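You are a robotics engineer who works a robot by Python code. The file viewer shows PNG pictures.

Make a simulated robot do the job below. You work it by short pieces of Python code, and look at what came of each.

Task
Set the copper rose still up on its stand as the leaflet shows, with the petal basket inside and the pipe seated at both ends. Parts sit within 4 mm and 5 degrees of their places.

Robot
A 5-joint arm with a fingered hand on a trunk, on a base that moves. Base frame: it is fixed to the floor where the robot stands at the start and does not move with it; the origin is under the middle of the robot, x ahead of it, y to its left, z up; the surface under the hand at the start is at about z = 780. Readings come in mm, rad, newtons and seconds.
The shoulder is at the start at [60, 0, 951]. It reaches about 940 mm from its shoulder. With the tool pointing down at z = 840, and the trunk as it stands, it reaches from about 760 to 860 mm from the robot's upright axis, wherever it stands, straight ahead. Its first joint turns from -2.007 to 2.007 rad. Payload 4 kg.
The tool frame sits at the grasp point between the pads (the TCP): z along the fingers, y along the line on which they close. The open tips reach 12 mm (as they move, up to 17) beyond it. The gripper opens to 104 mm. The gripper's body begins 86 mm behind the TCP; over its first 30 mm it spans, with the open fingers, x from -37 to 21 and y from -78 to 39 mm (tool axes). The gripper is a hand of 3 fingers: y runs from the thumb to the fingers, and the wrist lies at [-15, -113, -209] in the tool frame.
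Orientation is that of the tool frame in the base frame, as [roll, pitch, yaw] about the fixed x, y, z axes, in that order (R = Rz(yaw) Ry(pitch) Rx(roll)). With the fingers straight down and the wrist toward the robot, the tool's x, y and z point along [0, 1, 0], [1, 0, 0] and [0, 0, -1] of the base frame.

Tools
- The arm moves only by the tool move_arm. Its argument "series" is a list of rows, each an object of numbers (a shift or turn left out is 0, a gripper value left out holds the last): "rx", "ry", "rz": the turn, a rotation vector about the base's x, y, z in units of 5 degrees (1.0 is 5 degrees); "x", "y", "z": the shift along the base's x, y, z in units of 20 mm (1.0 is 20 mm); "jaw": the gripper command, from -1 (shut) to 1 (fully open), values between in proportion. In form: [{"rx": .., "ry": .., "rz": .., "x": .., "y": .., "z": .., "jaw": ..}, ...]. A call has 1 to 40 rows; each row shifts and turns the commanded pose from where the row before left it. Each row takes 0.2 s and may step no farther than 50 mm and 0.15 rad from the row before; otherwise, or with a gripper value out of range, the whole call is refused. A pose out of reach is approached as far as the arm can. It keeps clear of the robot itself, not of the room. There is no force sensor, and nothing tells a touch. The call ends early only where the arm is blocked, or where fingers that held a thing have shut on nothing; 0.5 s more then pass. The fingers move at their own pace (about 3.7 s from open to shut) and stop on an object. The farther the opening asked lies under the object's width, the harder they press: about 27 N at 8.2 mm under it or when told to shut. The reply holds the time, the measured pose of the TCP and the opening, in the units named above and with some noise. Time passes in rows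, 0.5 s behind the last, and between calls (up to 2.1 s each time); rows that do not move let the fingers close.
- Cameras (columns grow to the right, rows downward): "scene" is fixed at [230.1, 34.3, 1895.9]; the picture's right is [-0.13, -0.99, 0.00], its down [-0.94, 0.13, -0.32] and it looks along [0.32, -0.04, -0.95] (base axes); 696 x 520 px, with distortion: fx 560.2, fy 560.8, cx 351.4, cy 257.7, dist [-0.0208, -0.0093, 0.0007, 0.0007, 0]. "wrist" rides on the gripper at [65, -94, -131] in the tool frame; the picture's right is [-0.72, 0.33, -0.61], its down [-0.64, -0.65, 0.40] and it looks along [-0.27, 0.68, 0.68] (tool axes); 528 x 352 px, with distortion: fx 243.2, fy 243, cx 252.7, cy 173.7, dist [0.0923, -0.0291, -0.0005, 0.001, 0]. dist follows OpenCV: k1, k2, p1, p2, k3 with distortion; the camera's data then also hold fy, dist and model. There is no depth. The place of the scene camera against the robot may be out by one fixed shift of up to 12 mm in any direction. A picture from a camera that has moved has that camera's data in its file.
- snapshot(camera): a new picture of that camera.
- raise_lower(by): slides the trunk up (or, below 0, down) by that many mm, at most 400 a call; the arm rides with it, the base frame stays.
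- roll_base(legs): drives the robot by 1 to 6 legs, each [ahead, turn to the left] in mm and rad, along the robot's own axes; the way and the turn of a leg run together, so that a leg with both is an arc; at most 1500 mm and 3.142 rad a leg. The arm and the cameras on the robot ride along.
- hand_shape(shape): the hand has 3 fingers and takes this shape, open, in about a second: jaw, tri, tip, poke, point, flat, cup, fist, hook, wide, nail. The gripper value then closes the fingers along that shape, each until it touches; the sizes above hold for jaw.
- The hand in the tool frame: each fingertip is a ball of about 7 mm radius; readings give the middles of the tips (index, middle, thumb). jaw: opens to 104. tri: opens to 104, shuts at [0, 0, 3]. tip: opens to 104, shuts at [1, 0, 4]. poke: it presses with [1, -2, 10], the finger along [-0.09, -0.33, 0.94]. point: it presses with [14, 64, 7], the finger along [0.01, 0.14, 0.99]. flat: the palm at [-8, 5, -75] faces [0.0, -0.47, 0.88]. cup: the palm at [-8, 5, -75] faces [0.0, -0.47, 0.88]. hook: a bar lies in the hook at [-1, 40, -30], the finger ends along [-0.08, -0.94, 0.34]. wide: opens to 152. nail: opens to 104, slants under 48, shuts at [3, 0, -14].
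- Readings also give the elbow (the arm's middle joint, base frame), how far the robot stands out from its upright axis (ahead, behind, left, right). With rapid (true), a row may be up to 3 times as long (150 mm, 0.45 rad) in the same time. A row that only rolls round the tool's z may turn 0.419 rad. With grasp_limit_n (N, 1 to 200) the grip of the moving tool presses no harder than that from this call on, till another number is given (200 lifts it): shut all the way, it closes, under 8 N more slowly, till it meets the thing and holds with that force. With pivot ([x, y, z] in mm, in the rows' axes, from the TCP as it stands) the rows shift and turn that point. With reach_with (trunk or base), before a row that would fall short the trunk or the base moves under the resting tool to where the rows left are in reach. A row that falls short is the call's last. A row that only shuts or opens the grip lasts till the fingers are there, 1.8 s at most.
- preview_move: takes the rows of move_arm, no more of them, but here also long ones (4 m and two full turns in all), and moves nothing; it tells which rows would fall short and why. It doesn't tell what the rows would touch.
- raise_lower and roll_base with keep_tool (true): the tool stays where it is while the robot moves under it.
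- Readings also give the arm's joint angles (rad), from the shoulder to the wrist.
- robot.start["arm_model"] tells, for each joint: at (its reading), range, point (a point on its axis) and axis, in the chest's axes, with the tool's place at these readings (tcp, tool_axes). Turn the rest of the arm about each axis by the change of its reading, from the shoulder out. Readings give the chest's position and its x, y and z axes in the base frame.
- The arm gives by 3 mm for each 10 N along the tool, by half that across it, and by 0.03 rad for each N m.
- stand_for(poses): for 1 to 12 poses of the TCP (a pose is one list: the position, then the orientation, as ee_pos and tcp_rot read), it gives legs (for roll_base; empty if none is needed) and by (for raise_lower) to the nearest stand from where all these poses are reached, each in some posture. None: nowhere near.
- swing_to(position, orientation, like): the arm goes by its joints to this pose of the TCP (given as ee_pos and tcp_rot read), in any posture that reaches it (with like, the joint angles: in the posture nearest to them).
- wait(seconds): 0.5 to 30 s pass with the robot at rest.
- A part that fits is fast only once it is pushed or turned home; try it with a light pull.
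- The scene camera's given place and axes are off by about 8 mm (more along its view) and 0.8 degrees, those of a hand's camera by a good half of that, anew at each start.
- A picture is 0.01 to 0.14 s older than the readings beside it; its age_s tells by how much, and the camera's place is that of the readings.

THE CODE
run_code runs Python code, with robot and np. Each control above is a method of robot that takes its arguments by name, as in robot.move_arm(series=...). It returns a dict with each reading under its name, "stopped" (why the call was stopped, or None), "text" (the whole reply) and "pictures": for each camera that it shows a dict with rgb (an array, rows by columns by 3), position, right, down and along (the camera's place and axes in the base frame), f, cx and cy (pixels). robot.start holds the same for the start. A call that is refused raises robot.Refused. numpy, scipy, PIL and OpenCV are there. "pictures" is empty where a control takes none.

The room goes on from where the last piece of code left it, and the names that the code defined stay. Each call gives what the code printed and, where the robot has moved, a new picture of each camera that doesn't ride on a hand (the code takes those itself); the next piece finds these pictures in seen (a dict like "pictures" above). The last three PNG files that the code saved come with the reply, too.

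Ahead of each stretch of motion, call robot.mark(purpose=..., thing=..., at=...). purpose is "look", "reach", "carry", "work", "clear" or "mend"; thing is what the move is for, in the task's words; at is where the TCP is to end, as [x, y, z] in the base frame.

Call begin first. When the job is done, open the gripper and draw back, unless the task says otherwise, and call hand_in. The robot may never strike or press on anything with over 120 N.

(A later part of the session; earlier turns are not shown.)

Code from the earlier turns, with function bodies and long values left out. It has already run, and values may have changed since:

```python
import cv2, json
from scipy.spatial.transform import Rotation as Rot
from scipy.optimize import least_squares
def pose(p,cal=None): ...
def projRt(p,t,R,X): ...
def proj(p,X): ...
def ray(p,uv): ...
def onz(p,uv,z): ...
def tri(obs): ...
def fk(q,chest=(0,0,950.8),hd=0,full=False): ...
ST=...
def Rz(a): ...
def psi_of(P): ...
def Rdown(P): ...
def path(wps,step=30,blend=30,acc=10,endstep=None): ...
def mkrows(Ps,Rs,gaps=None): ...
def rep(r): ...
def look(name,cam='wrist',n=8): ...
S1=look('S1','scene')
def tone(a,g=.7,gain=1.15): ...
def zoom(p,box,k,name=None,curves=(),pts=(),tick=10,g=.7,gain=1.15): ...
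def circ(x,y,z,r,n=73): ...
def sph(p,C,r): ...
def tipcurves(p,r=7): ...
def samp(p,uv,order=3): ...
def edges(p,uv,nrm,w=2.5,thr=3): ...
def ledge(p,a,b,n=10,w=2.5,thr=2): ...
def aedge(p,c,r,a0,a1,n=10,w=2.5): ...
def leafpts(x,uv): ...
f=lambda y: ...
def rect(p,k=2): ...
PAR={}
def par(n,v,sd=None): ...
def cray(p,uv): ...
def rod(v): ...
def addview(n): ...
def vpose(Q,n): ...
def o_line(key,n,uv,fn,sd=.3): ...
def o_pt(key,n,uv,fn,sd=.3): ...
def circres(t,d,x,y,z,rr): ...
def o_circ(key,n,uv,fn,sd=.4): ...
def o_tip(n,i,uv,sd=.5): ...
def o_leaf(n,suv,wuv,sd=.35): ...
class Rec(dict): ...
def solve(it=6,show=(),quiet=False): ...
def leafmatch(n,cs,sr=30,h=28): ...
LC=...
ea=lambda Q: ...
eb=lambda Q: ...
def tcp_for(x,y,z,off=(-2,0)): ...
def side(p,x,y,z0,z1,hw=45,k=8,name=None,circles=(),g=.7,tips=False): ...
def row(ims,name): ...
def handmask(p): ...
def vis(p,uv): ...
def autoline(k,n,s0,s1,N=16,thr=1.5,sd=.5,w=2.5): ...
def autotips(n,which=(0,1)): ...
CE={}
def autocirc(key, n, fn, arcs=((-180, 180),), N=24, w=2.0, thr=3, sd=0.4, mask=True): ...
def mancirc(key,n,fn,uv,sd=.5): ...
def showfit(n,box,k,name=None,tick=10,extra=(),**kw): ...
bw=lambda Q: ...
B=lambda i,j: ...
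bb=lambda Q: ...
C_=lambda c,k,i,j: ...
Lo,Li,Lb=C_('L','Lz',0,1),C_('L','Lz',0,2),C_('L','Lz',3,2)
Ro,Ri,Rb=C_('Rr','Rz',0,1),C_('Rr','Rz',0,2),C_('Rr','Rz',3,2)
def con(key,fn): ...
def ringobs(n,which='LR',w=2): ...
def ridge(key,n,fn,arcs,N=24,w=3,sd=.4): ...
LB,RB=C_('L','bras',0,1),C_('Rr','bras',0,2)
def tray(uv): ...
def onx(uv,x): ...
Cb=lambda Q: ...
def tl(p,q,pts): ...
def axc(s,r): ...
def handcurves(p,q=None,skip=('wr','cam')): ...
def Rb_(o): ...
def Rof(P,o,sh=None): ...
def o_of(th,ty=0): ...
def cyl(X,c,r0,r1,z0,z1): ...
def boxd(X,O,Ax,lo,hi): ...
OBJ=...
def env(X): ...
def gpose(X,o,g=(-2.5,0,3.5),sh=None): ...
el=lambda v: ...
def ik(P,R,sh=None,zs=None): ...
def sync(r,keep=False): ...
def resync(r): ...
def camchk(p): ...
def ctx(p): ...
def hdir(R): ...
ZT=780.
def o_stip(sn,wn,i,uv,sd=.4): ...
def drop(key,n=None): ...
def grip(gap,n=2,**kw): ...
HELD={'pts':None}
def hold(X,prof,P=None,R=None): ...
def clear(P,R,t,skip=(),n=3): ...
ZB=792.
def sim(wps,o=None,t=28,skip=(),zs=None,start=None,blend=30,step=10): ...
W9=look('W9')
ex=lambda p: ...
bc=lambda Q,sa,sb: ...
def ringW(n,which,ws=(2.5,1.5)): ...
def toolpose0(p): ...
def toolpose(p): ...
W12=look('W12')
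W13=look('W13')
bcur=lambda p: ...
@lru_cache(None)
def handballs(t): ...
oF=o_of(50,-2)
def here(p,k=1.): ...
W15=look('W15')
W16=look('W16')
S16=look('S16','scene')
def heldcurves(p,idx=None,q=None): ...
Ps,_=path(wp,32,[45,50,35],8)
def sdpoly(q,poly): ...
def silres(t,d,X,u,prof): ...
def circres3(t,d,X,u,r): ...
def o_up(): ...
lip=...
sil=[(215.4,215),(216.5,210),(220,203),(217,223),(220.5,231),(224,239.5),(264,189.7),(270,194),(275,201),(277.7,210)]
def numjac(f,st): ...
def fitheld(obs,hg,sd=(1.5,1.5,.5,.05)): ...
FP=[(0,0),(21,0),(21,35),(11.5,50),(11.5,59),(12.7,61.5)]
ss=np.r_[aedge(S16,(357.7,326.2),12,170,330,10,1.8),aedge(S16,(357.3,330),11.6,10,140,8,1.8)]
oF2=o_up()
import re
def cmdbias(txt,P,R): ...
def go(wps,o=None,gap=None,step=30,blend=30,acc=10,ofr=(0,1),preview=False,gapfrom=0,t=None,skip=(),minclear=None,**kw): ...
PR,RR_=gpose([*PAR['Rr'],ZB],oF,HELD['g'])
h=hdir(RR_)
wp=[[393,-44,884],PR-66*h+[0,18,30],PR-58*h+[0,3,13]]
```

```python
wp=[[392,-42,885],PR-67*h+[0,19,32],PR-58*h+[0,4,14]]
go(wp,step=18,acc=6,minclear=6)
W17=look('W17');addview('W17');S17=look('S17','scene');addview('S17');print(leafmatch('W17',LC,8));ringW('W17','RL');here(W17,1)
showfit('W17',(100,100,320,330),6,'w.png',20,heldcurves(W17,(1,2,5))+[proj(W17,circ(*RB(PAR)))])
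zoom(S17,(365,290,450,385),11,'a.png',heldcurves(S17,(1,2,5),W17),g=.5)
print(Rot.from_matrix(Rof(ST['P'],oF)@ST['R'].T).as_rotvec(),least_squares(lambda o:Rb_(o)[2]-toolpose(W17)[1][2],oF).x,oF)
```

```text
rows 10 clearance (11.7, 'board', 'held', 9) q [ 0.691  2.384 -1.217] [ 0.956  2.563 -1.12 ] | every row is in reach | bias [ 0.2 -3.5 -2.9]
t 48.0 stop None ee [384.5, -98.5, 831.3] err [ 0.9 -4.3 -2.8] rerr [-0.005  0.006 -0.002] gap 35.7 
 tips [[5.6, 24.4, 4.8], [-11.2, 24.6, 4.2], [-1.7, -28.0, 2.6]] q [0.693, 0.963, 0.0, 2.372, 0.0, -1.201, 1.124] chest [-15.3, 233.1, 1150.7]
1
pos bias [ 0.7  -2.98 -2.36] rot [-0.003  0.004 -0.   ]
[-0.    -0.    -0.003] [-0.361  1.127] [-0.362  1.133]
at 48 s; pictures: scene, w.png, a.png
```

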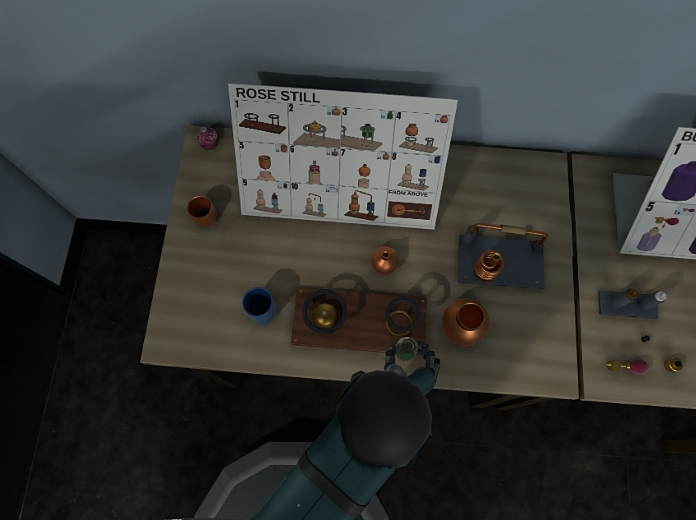

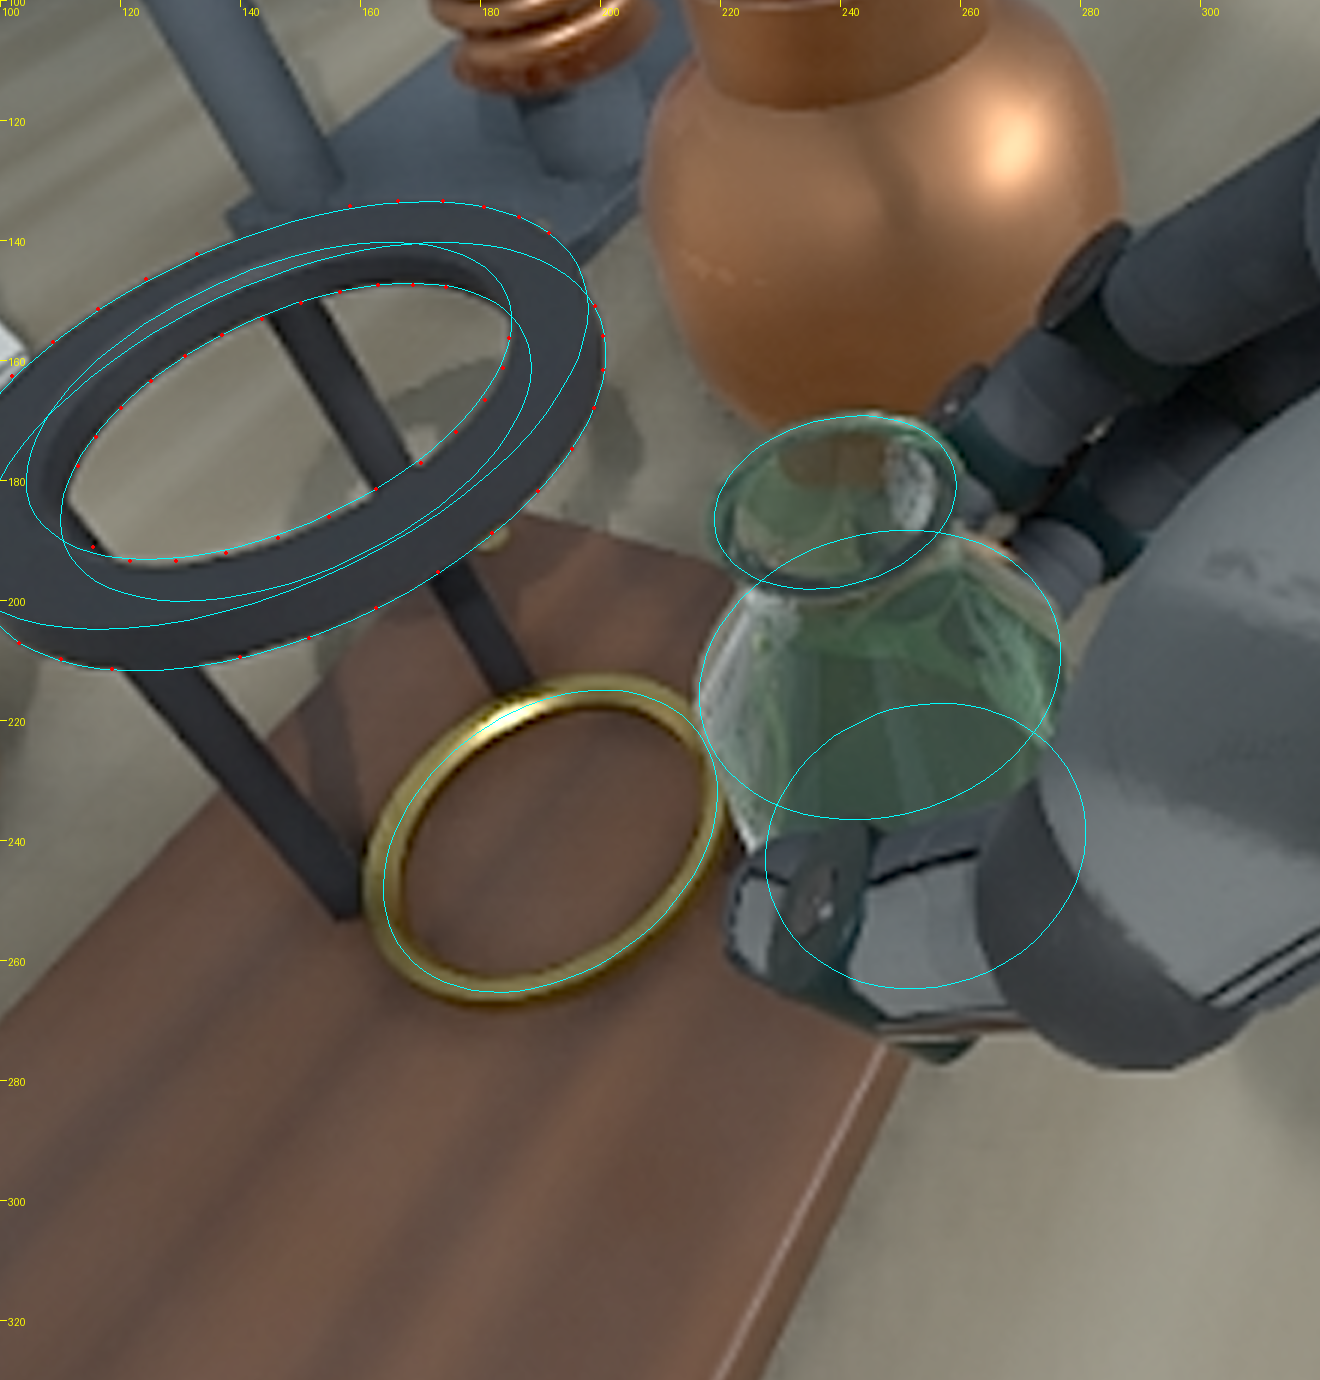

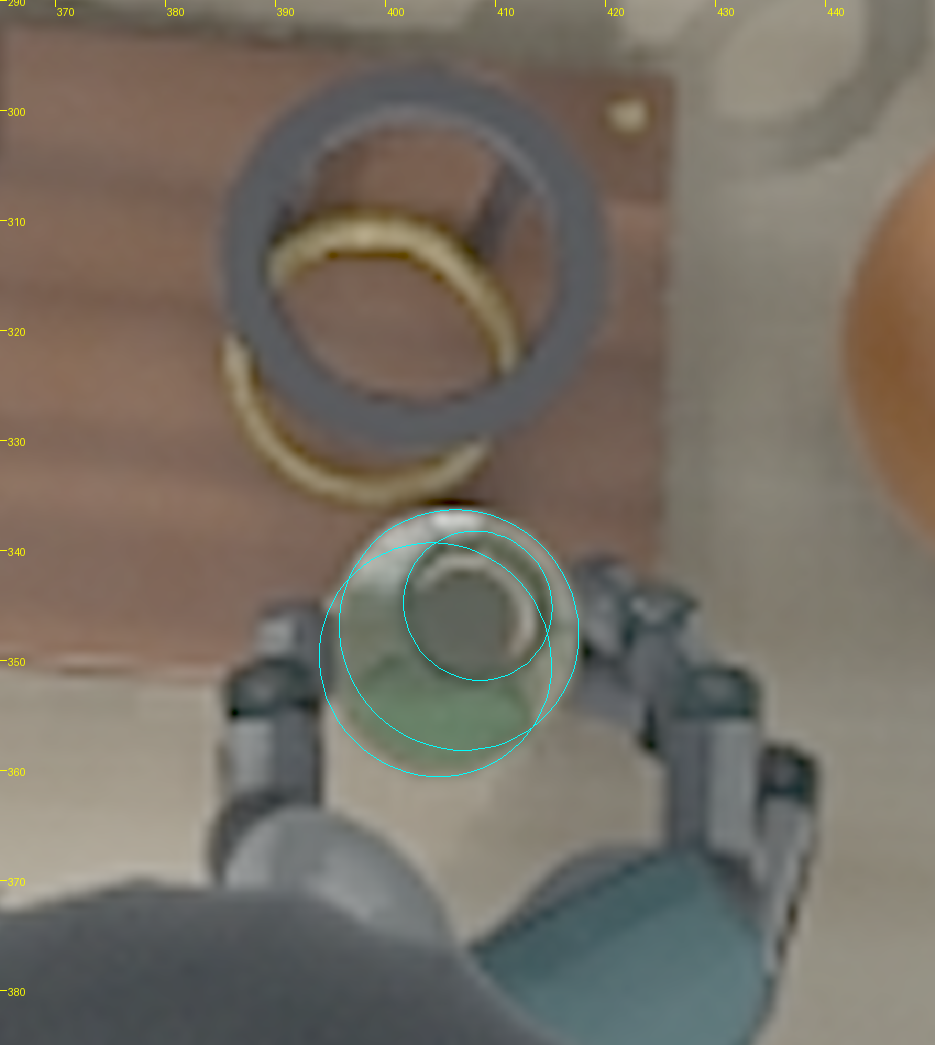

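```python
PR,RR_=gpose([*PAR['Rr'],ZB],oF,HELD['g'])
go([PR-25*h+[0,0,9],PR+[0,0,7]],step=12,acc=4,minclear=1)
W18=look('W18');addview('W18');S18=look('S18','scene');addview('S18');print(leafmatch('W18',LC,8));ringW('W18','R');here(W18,1)
P,R=toolpose(W18);print('flask - seat',P+R@HELD['g']-np.r_[PAR['Rr'],ZB],R@HELD['u'])
row([showfit('W18',(165,110,310,290),6,None,20,heldcurves(W18,(1,2,5))+[proj(W18,circ(*RB(PAR)))]),zoom(S18,(370,290,440,365),11,None,heldcurves(S18,(1,2),W18),g=.5)],'a.png')
```

```text
rows 8 clearance (1.5, 'brassR', 'held', 6) q [ 0.963  2.248 -1.198] [ 0.974  2.369 -1.088] | every row is in reach | bias [-0.6 -0.6 -0.9]
t 50.0 stop None ee [440.0, -95.5, 827.3] err [-1.5  0.1  0.2] rerr [ 0.001  0.001 -0.002] gap 35.8 
 tips [[5.6, 24.4, 4.8], [-11.2, 24.6, 4.2], [-0.5, -28.5, 3.1]] q [0.607, 0.974, 0.0, 2.248, 0.0, -1.087, 1.131] chest [-15.3, 233.1, 1150.7]
4
pos bias [-1.07  0.07  0.69] rot [ 0.002  0.001 -0.002]
flask - seat [-0.882  0.013  7.687] [-0.018 -0.025  1.   ]
at 50 s; pictures: scene, a.png
```

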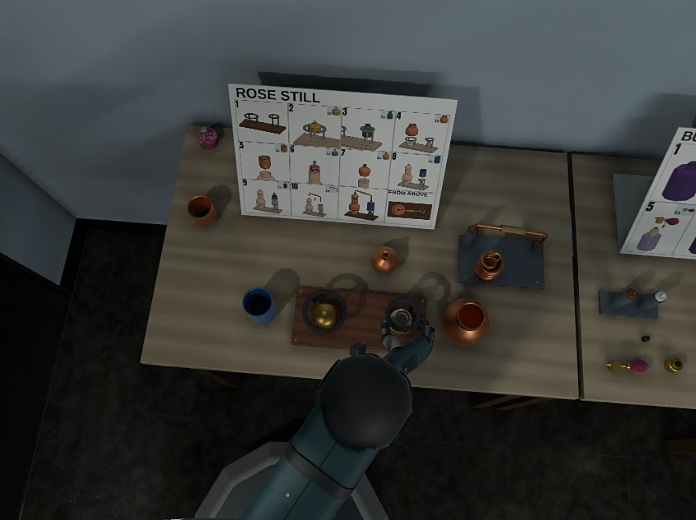

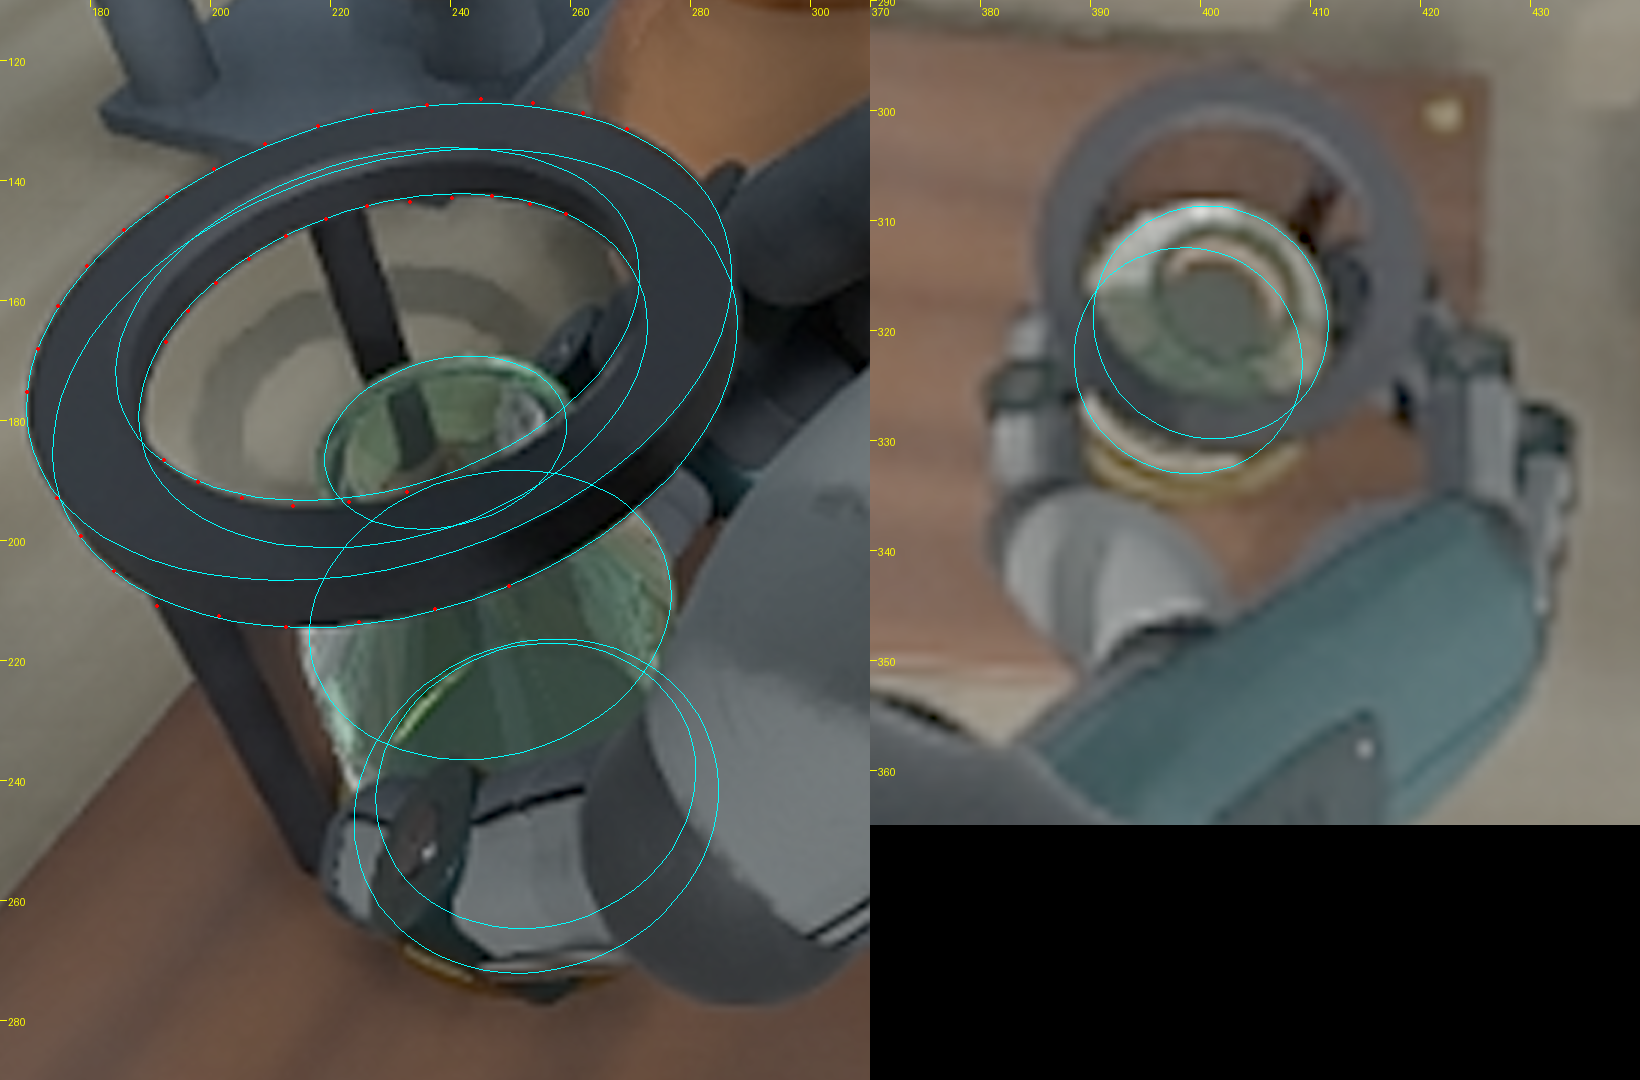

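```python
go([ST['P']+[.5,0,-2],ST['P']+[.5,0,-7.6]],step=3,acc=3,blend=1)
W19=look('W19');addview('W19');ringW('W19','R');here(W19,0)
P,R=toolpose(W19);print('flask - seat',P+R@HELD['g']-np.r_[PAR['Rr'],ZB])
zoom(W19,(195,150,300,280),6,'a.png',heldcurves(W19,(1,2,5)))
X,e=tri([(S1,(470.8,316)),(W13,(335.5,75.5))]);print(X,e)
par('pot',X[:2]);par('potz',[X[2],23.5]);Pi=C_('pot','potz',0,1)
for w in (2.5,1.5):
    for n in ('S1','W13','W17','W18'): autocirc('Pi',n,Pi,w=w)
    solve(it=4,quiet=True)
print(PAR['pot'],PAR['potz'])
row([side(p,*PAR['pot'],755,890,52,5.5,circles=[Pi(PAR)]) for p in (W12,W17,W9)],'b.png')
```

```text
rows 4 clearance (-2.5, 'board', 'held', 3) q [ 0.976  2.237 -1.1  ] [ 0.997  2.249 -1.091] | every row is in reach | bias [ 0.9 -0.5 -1.2]
t 51.3 stop None ee [442.5, -96.0, 819.7] err [ 1.6 -0.5 -0.5] rerr [ 0.    -0.001  0.001] gap 35.6 
 tips [[5.6, 24.4, 4.8], [-11.2, 24.6, 4.2], [-0.5, -28.5, 3.1]] q [0.606, 1.0, 0.0, 2.232, 0.0, -1.1, 1.133] chest [-15.4, 233.3, 1150.7]
pos bias [ 1.23 -0.21 -0.21] rot [ 0.001 -0.002  0.001]
flask - seat [ 0.919 -0.288 -0.119]
[ 423.427 -223.757  867.471] [array([0. , 0.1]), array([-0.1,  0. ])]
[ 424.658 -223.495] [867.899  23.054]
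at 51 s; pictures: scene, a.png, b.png
```

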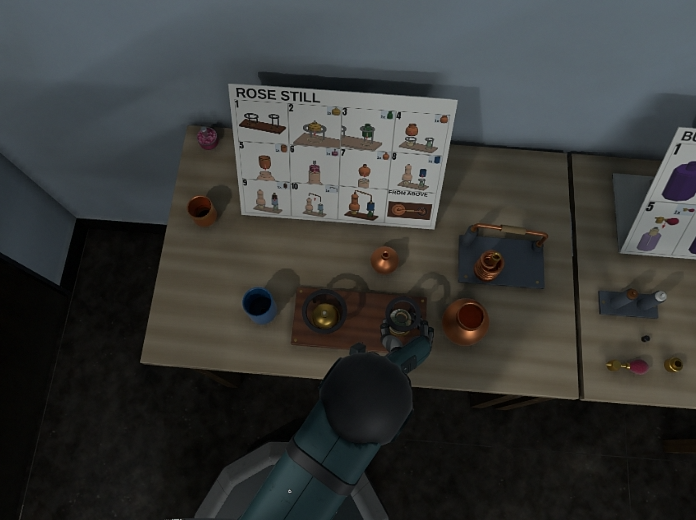

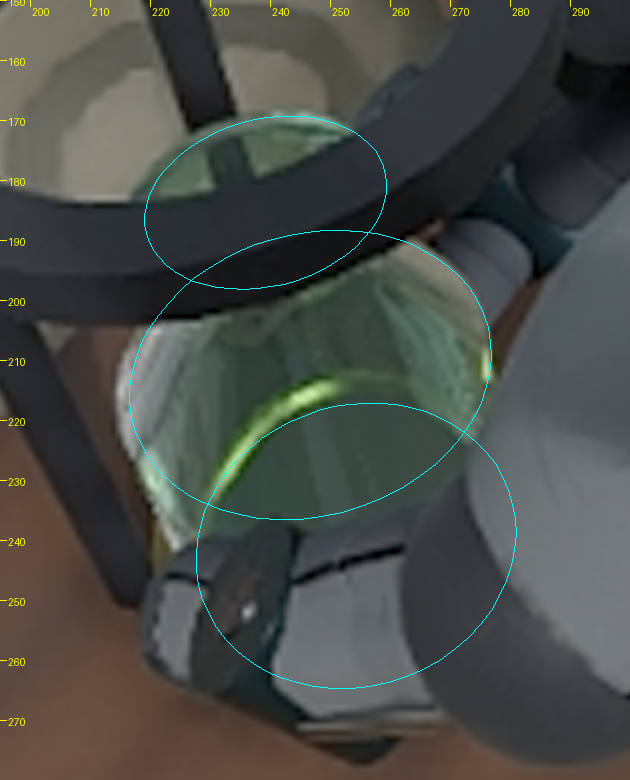

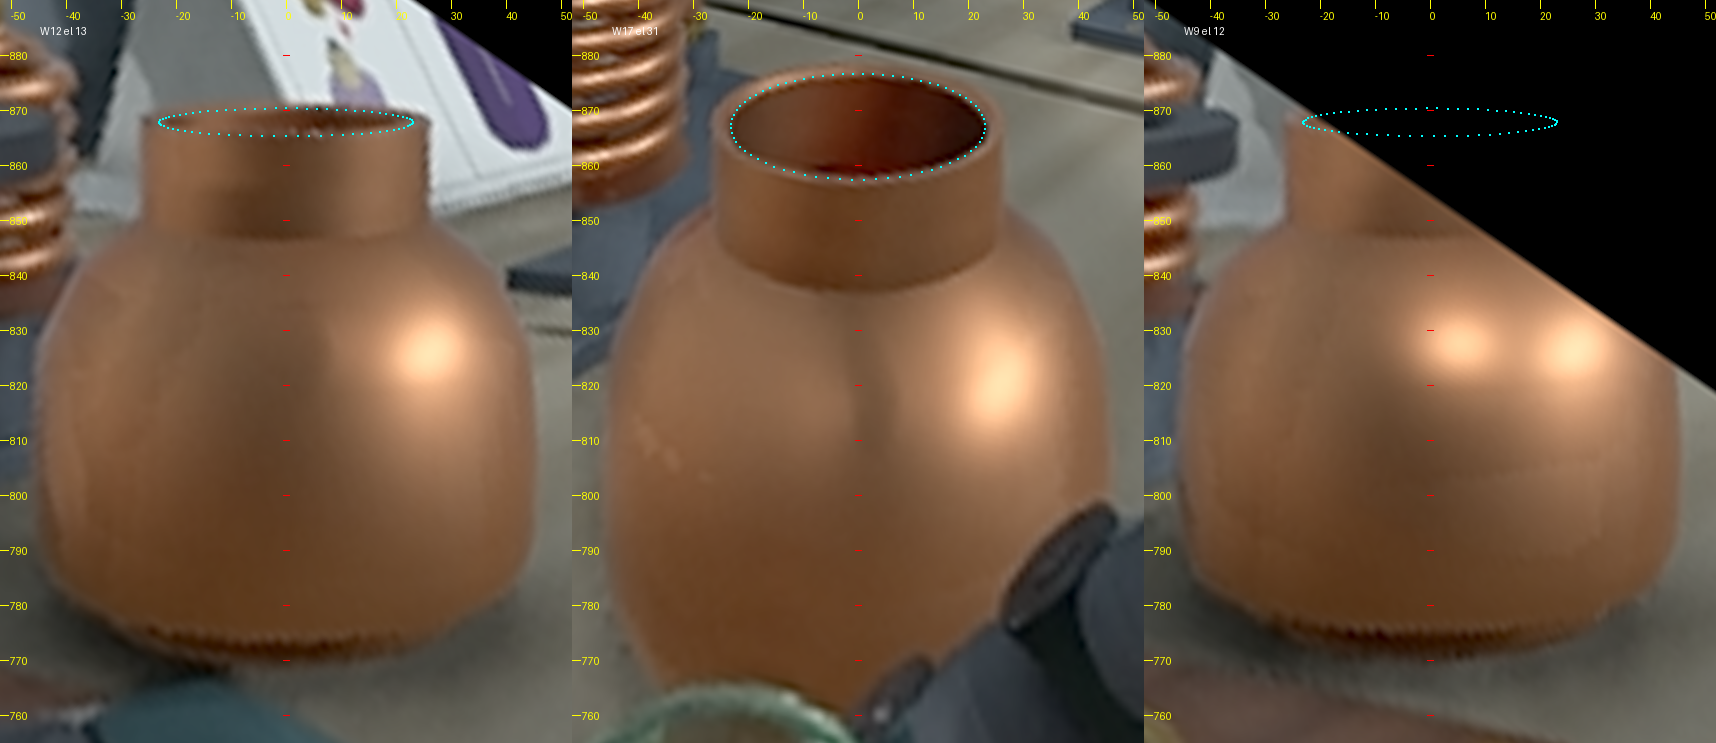

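```python
HELD['pts']=None;OBJ['flask']=(PAR['Rr'].copy(),0,21,792,835);OBJ['pot']=(PAR['pot'].copy(),0,45,780,840);OBJ['potneck']=(PAR['pot'].copy(),0,26,780,868)
Pb=ST['P']-52*h+[0,0,8]
robot.mark(purpose='clear',thing='green flask',at=[float(v) for v in Pb])
grip(52,1)
go([Pb],step=18,acc=7,minclear=1)
W20=look('W20');addview('W20')
oD=np.zeros(2);gD=(-1.5,-.7,3.7);Pg,Rg=gpose([*PAR['pot'],859.5],oD,gD)
robot.mark(purpose='reach',thing='copper pot',at=[float(v) for v in Pg])
wp=[[378,-108,870],[395,-160,915],Pg+[0,0,45],Pg+[0,0,24]]
go(wp,oD,gap=72,blend=[30,40,15],ofr=(.15,.95),gapfrom=.3,preview=True)
fc=lambda p:[proj(p,circ(*PAR['Rr'],ZB+z,r)) for z,r in [(61.5,13),(0,21),(35,21)]]
zoom(W20,(110,130,280,290),7,'a.png',fc(W20))
```

```text
t 52.2 stop None ee [442.8, -96.0, 818.9] err [ 1.9 -0.5 -1.3] rerr [-0.     0.001  0.001] gap 50.7 
 tips [[5.8, 32.9, 4.0], [-10.6, 33.6, 4.6], [-0.1, -33.9, 3.0]] q [0.606, 1.002, 0.0, 2.231, 0.0, -1.098, 1.133] chest [-15.4, 233.2, 1150.6]
rows 6 clearance (3.8, 'flask', 'thumb', 0) q [ 0.974  2.244 -1.197] [ 0.995  2.357 -1.105] | every row is in reach | bias [ 0.2  0.1 -1.8]
t 53.9 stop None ee [390.5, -98.1, 825.4] err [ 1.6 -0.5 -2.8] rerr [0.001 0.001 0.001] gap 51.0 
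 tips [[5.8, 32.9, 4.0], [-10.6, 33.6, 4.6], [-0.1, -33.9, 3.0]] q [0.684, 0.981, 0.0, 2.347, 0.0, -1.194, 1.133] chest [-15.4, 233.1, 1150.7]
rows 18 clearance (10.1, 'potneck', 'thumb', 17) q [ 0.59   1.85  -1.194] [ 0.968  2.411 -0.075] | every row is in reach | bias [ 0.1 -0.1 -2. ]
at 54 s; pictures: scene, a.png
```

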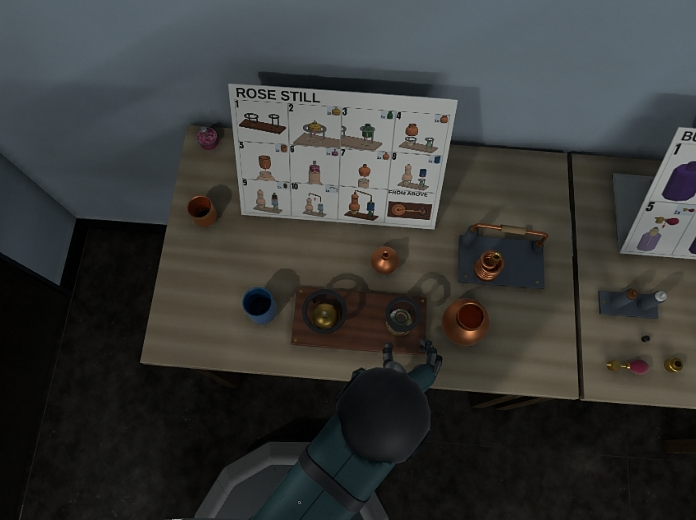

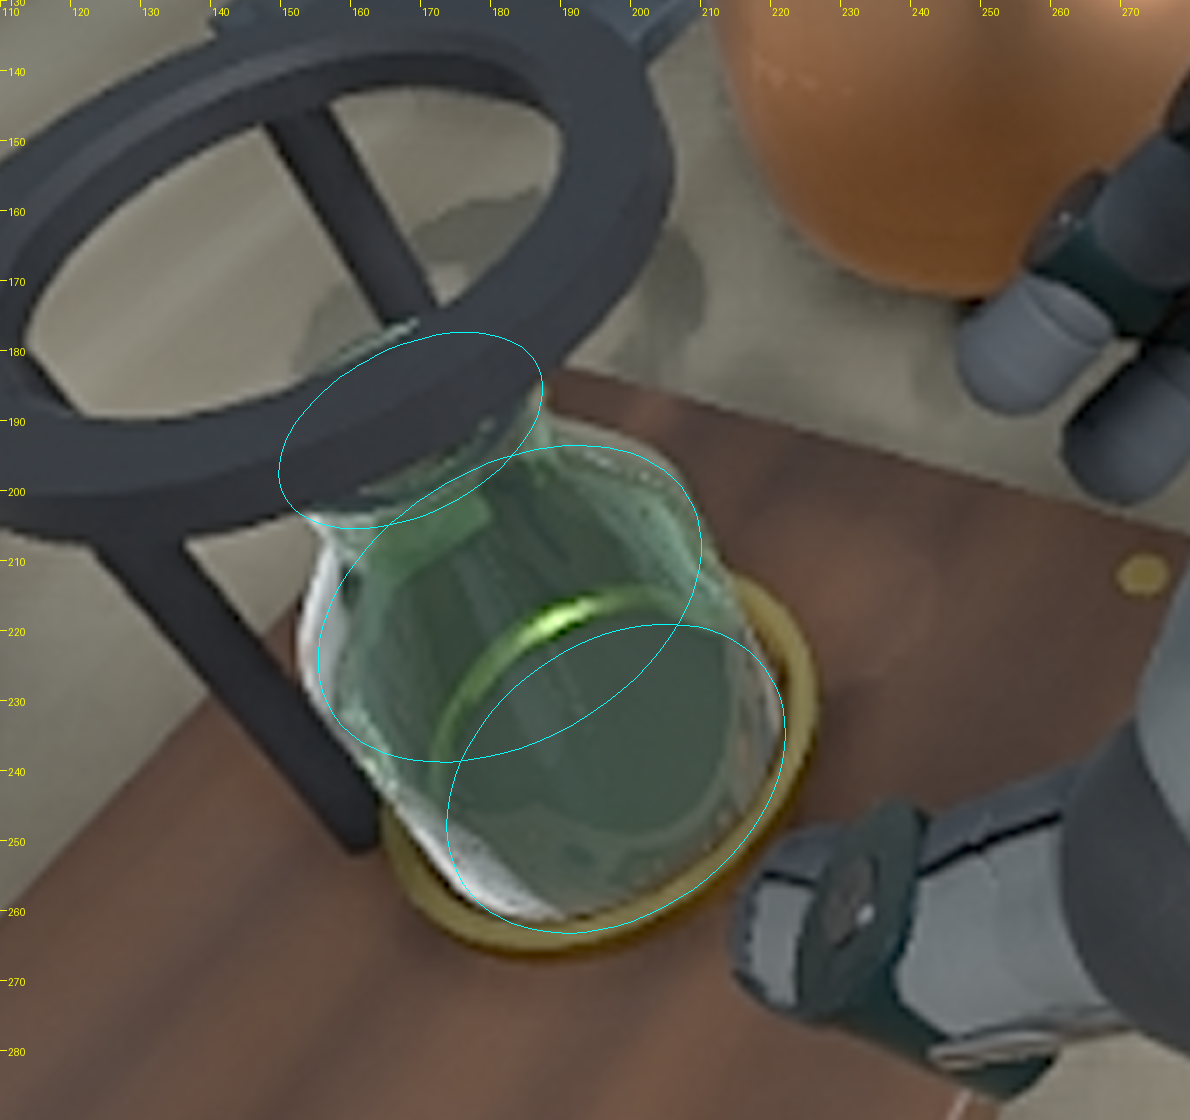

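```python
ringW('W20','R');here(W20,.8)
i1=zoom(W20,(130,160,240,280),7,None,fc(W20))
go(wp,oD,gap=72,blend=[30,40,15],ofr=(.15,.95),gapfrom=.3,minclear=6)
W21=look('W21');addview('W21');S21=look('S21','scene');addview('S21')
zoom(W21,(0,0,528,352),3,'w.png',[proj(W21,circ(*f(PAR))) for f in (Pi,Ro)]+tipcurves(W21),tick=50);i1.save('a.png')
```

```text
pos bias [ 1.58 -0.72 -1.7 ] rot [ 0.001 -0.001  0.002]
rows 18 clearance (10.1, 'potneck', 'thumb', 17) q [ 0.59   1.85  -1.193] [ 0.973  2.41  -0.075] | every row is in reach | bias [-0.9  0.2 -0. ]
t 57.9 stop None ee [425.6, -222.7, 886.9] err [-0.7  0.4 -0.3] rerr [ 0.001 -0.003 -0.003] gap 72.6 
 tips [[6.3, 43.0, 4.2], [-10.7, 43.2, 4.1], [-0.2, -44.4, 3.3]] q [0.742, 0.737, 0.0, 1.85, 0.0, -0.093, 0.002] chest [-15.4, 233.1, 1150.7]
at 58 s; pictures: scene, w.png, a.png
```

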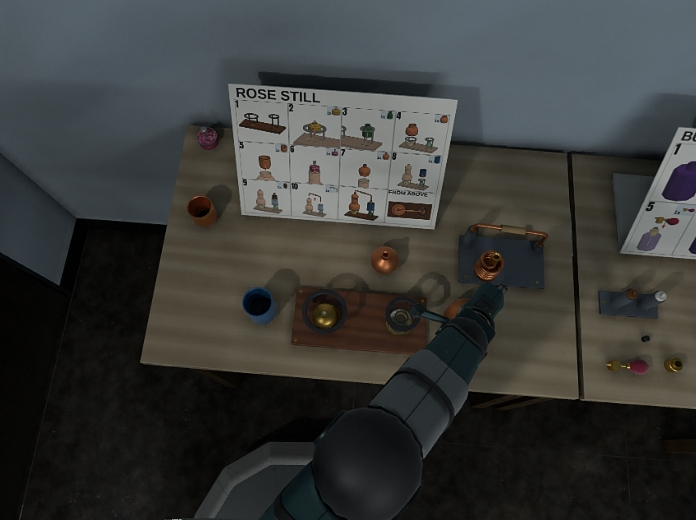

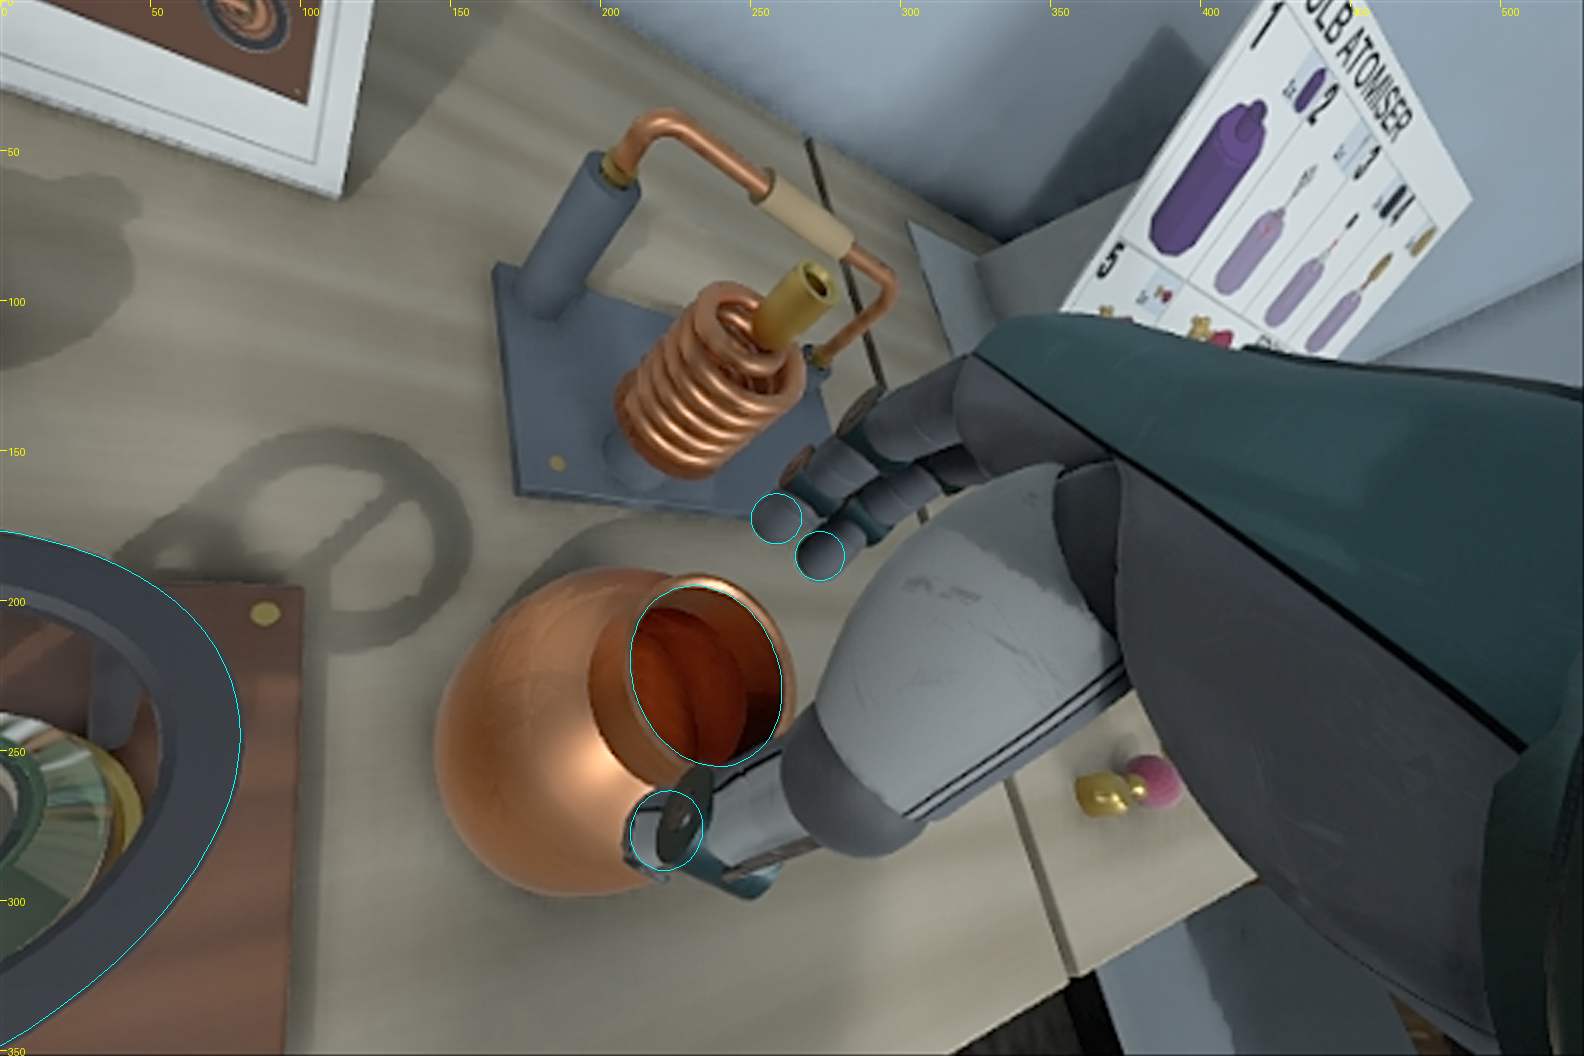

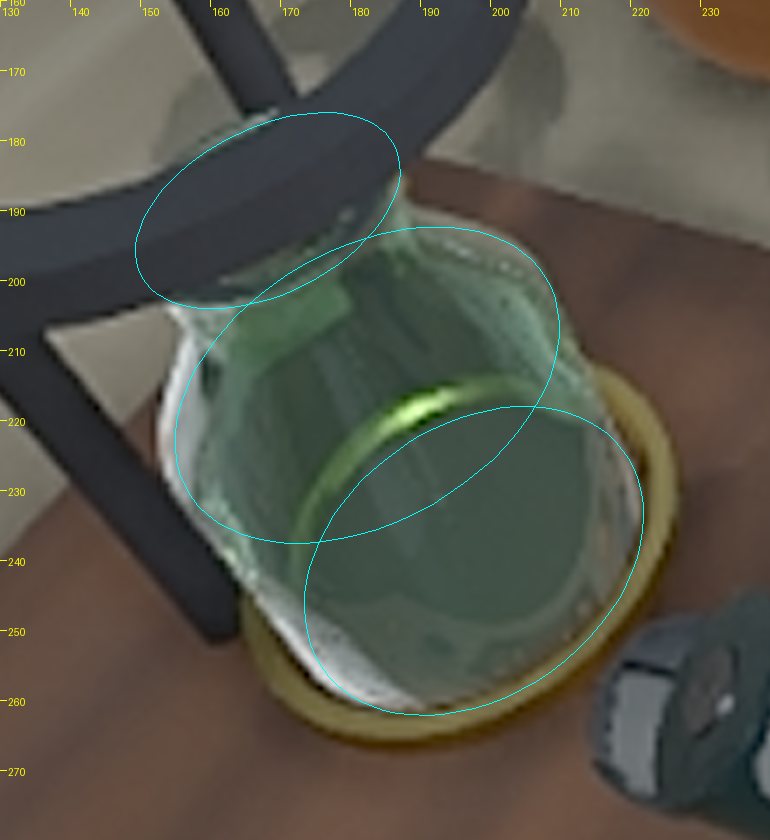

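```python
autocirc('Pi','W21',Pi,N=36);autocirc('Ro','W21',Ro,[(95,265)],N=72);autotips('W21');solve(it=4,show=['pot','potz','L','Lz']);here(W21,.5)
gD=(-1.8,0,3.9);Pg,Rg=gpose([*PAR['pot'],859.5],oD,gD)
go([Pg],step=12,acc=5,minclear=3)
grip(0,1,grasp_limit_n=20)
W22=look('W22');addview('W22');autocirc('Ro','W22',Ro,[(95,265)],N=72);solve(it=3,quiet=True);here(W22,0)
PP=[(0,0),(33,0),(33.5,5),(40,5),(45,14),(45,42),(38,60),(26,70),(26,88),(23,88)]
hold(np.r_[PAR['pot'],ZT],PP,*toolpose(W22))
zoom(W22,(150,150,310,300),7,'a.png',heldcurves(W22,(4,7,9))+tipcurves(W22))
```

```text
poor: {('Li', 'S1'): 1.3, ('Ri', 'S1'): 1.7, ('Ki', 'W5'): 1.3, ('Li', 'W10'): 1.5, ('Li', 'W11'): 1.4, ('Rb', 'W12'): 1.6, ('Fo', 'W14'): 1.6, ('Rob', 'W16'): 5.2, ('Ri', 'W17'): 1.3, ('Ri', 'W18'): 1.5, ('Rob', 'W19'): 1.4, ('Ri', 'W19'): 1.4, ('Ri', 'W20'): 1.4}
scene [ -5.782   3.52  -18.821  -0.691   7.088  -3.171] +- [0.7 1.1 0.9 1.  0.6 0.7]
wrist [-0.247  3.389 -2.056 -3.125 -5.473  9.63 ] +- [0.2 0.2 0.4 0.5 0.6 0.7]
pot [ 424.628 -223.342] +- [0.3  0.51]
potz [868.266  23.224] +- [0.43 0.07]
L [475.074  52.493] +- [0.28 0.28]
Lz [850.693  43.968  35.425 844.831] +- [0.36 0.07 0.08 0.36]
pos bias [-0.57  0.68 -0.64] rot [ 0.001 -0.001 -0.004]
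rows 5 clearance (10.3, 'potneck', 'thumb', 2) q [ 0.738  1.84  -0.133] [ 0.789  1.851 -0.093] | every row is in reach | bias [-0.6 -0.4 -0.2]
t 59.2 stop None ee [425.2, -222.7, 864.9] err [-0.8 -0.5  1.5] rerr [ 0.001 -0.003 -0.003] gap 72.6 
 tips [[6.3, 43.0, 4.2], [-10.7, 43.2, 4.1], [-0.2, -44.4, 3.3]] q [0.744, 0.787, 0.0, 1.84, 0.0, -0.133, 0.002] chest [-15.3, 233.1, 1150.7]
t 61.1 stop None ee [425.4, -222.7, 865.0] err [-0.6 -0.5  1.6] rerr [ 0.    -0.001 -0.003] gap 44.1 
 tips [[6.0, 29.1, 4.1], [-11.3, 29.7, 4.2], [0.0, -32.1, 2.4]] q [0.744, 0.787, 0.0, 1.84, 0.0, -0.131, 0.002] chest [-15.3, 233.0, 1150.7]
pos bias [-0.67 -0.74  0.93] rot [ 0.002 -0.    -0.004]
at 61 s; pictures: scene, a.png
```

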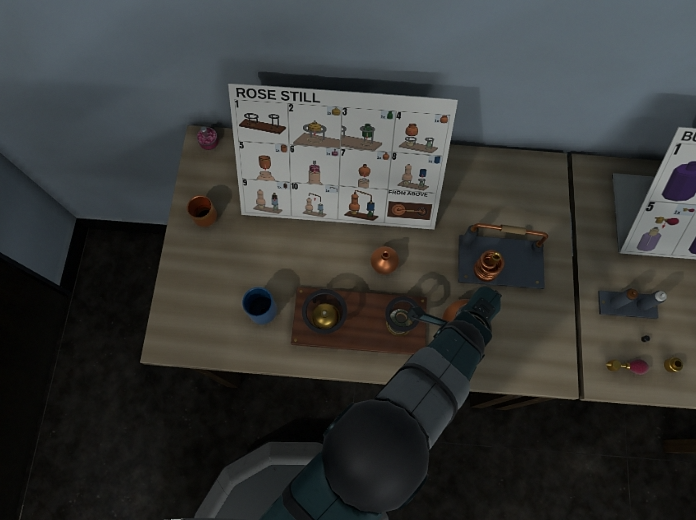

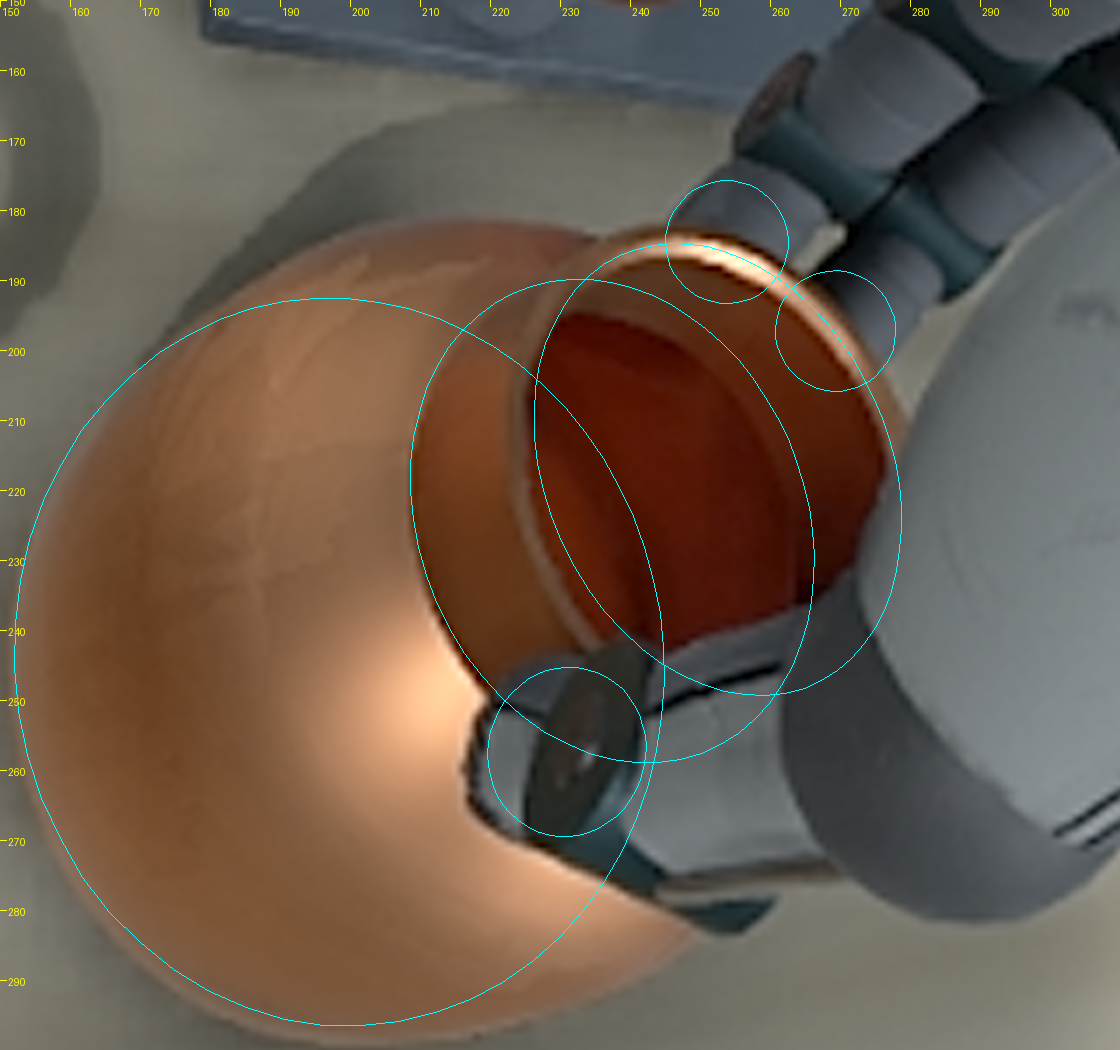

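```python
par('ch',[1.,1.],.8);Li=lambda Q:(*Q['L'],Q['Lz'][0]-Q['ch'][0],Q['Lz'][2]);Ri=lambda Q:(*Q['Rr'],Q['Rz'][0]-Q['ch'][1],Q['Rz'][2])
for (k,n),(e,f) in list(CE.items()):
    if k in ('Li','Ri'): mancirc(k,n,Li if k=='Li' else Ri,e,.6)
drop('Rob','W16');drop('Fo','W14')
solve(show=['ch','L','Rr','Lz','Rz','pot','potz','tipoff'])
hold(np.r_[PAR['pot'],ZT],PP,*toolpose(W22));del OBJ['pot'],OBJ['potneck']
PLp,_=gpose([*PAR['L'],PAR['Lz'][0]],oD,HELD['g'])
robot.mark(purpose='carry',thing='copper pot',at=[float(v) for v in PLp-[0,0,5]])
go([ST['P']+[0,0,122],PLp+[0,0,52],PLp+[0,0,9]],blend=[50,35],step=32,acc=8,skip=['table'],minclear=5)
W23=look('W23');addview('W23');S23=look('S23','scene');addview('S23');print(leafmatch('W23',LC,8));solve(it=3,quiet=True);here(W23,0)
zoom(W23,(130,150,310,320),7,'a.png',heldcurves(W23,(4,7,9))+[proj(W23,circ(*Lo(PAR)))])
zoom(S23,(280,260,380,360),9,'b.png',heldcurves(S23,(4,5),W23))
```

```text
poor: {('Ki', 'W5'): 1.3, ('Rb', 'W12'): 1.6}
scene [ -5.659   3.397 -18.942  -0.8     6.947  -3.414] +- [0.7 1.2 0.8 1.  0.6 0.7]
wrist [-0.091  3.445 -2.234 -2.502 -6.     9.699] +- [0.2 0.2 0.4 0.5 0.6 0.6]
ch [0.694 0.677] +- [0.11 0.1 ]
L [475.068  52.501] +- [0.27 0.28]
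Rr [443.205 -94.039] +- [0.24 0.34]
Lz [850.965  43.927  35.16  844.906] +- [0.36 0.07 0.1  0.36]
Rz [881.202  33.369  24.845 874.965] +- [0.37 0.07 0.09 0.37]
pot [ 424.585 -223.353] +- [0.28 0.5 ]
potz [868.413  23.233] +- [0.42 0.07]
tipoff [ 0.429  0.119 -0.307] +- [0.31 0.41 0.42]
rows 17 clearance (9.2, 'ringL', 'held', 16) q [ 0.272  1.843 -0.179] [0.778 2.305 0.08 ] | every row is in reach | bias [-0.7  0.1 -0.4]
t 64.8 stop None ee [475.8, 53.0, 942.1] err [ 0.2 -0.4 -2.2] rerr [-0.    -0.003 -0.005] gap 42.6 
 tips [[6.0, 29.1, 4.1], [-12.3, 28.7, 3.0], [0.1, -30.9, 3.2]] q [0.264, 0.377, 0.0, 2.306, 0.0, -0.188, 0.003] chest [-15.0, 233.0, 1150.7]
17
pos bias [-0.1   0.07 -1.68] rot [ 0.002 -0.004 -0.006]
at 65 s; pictures: scene, a.png, b.png
```

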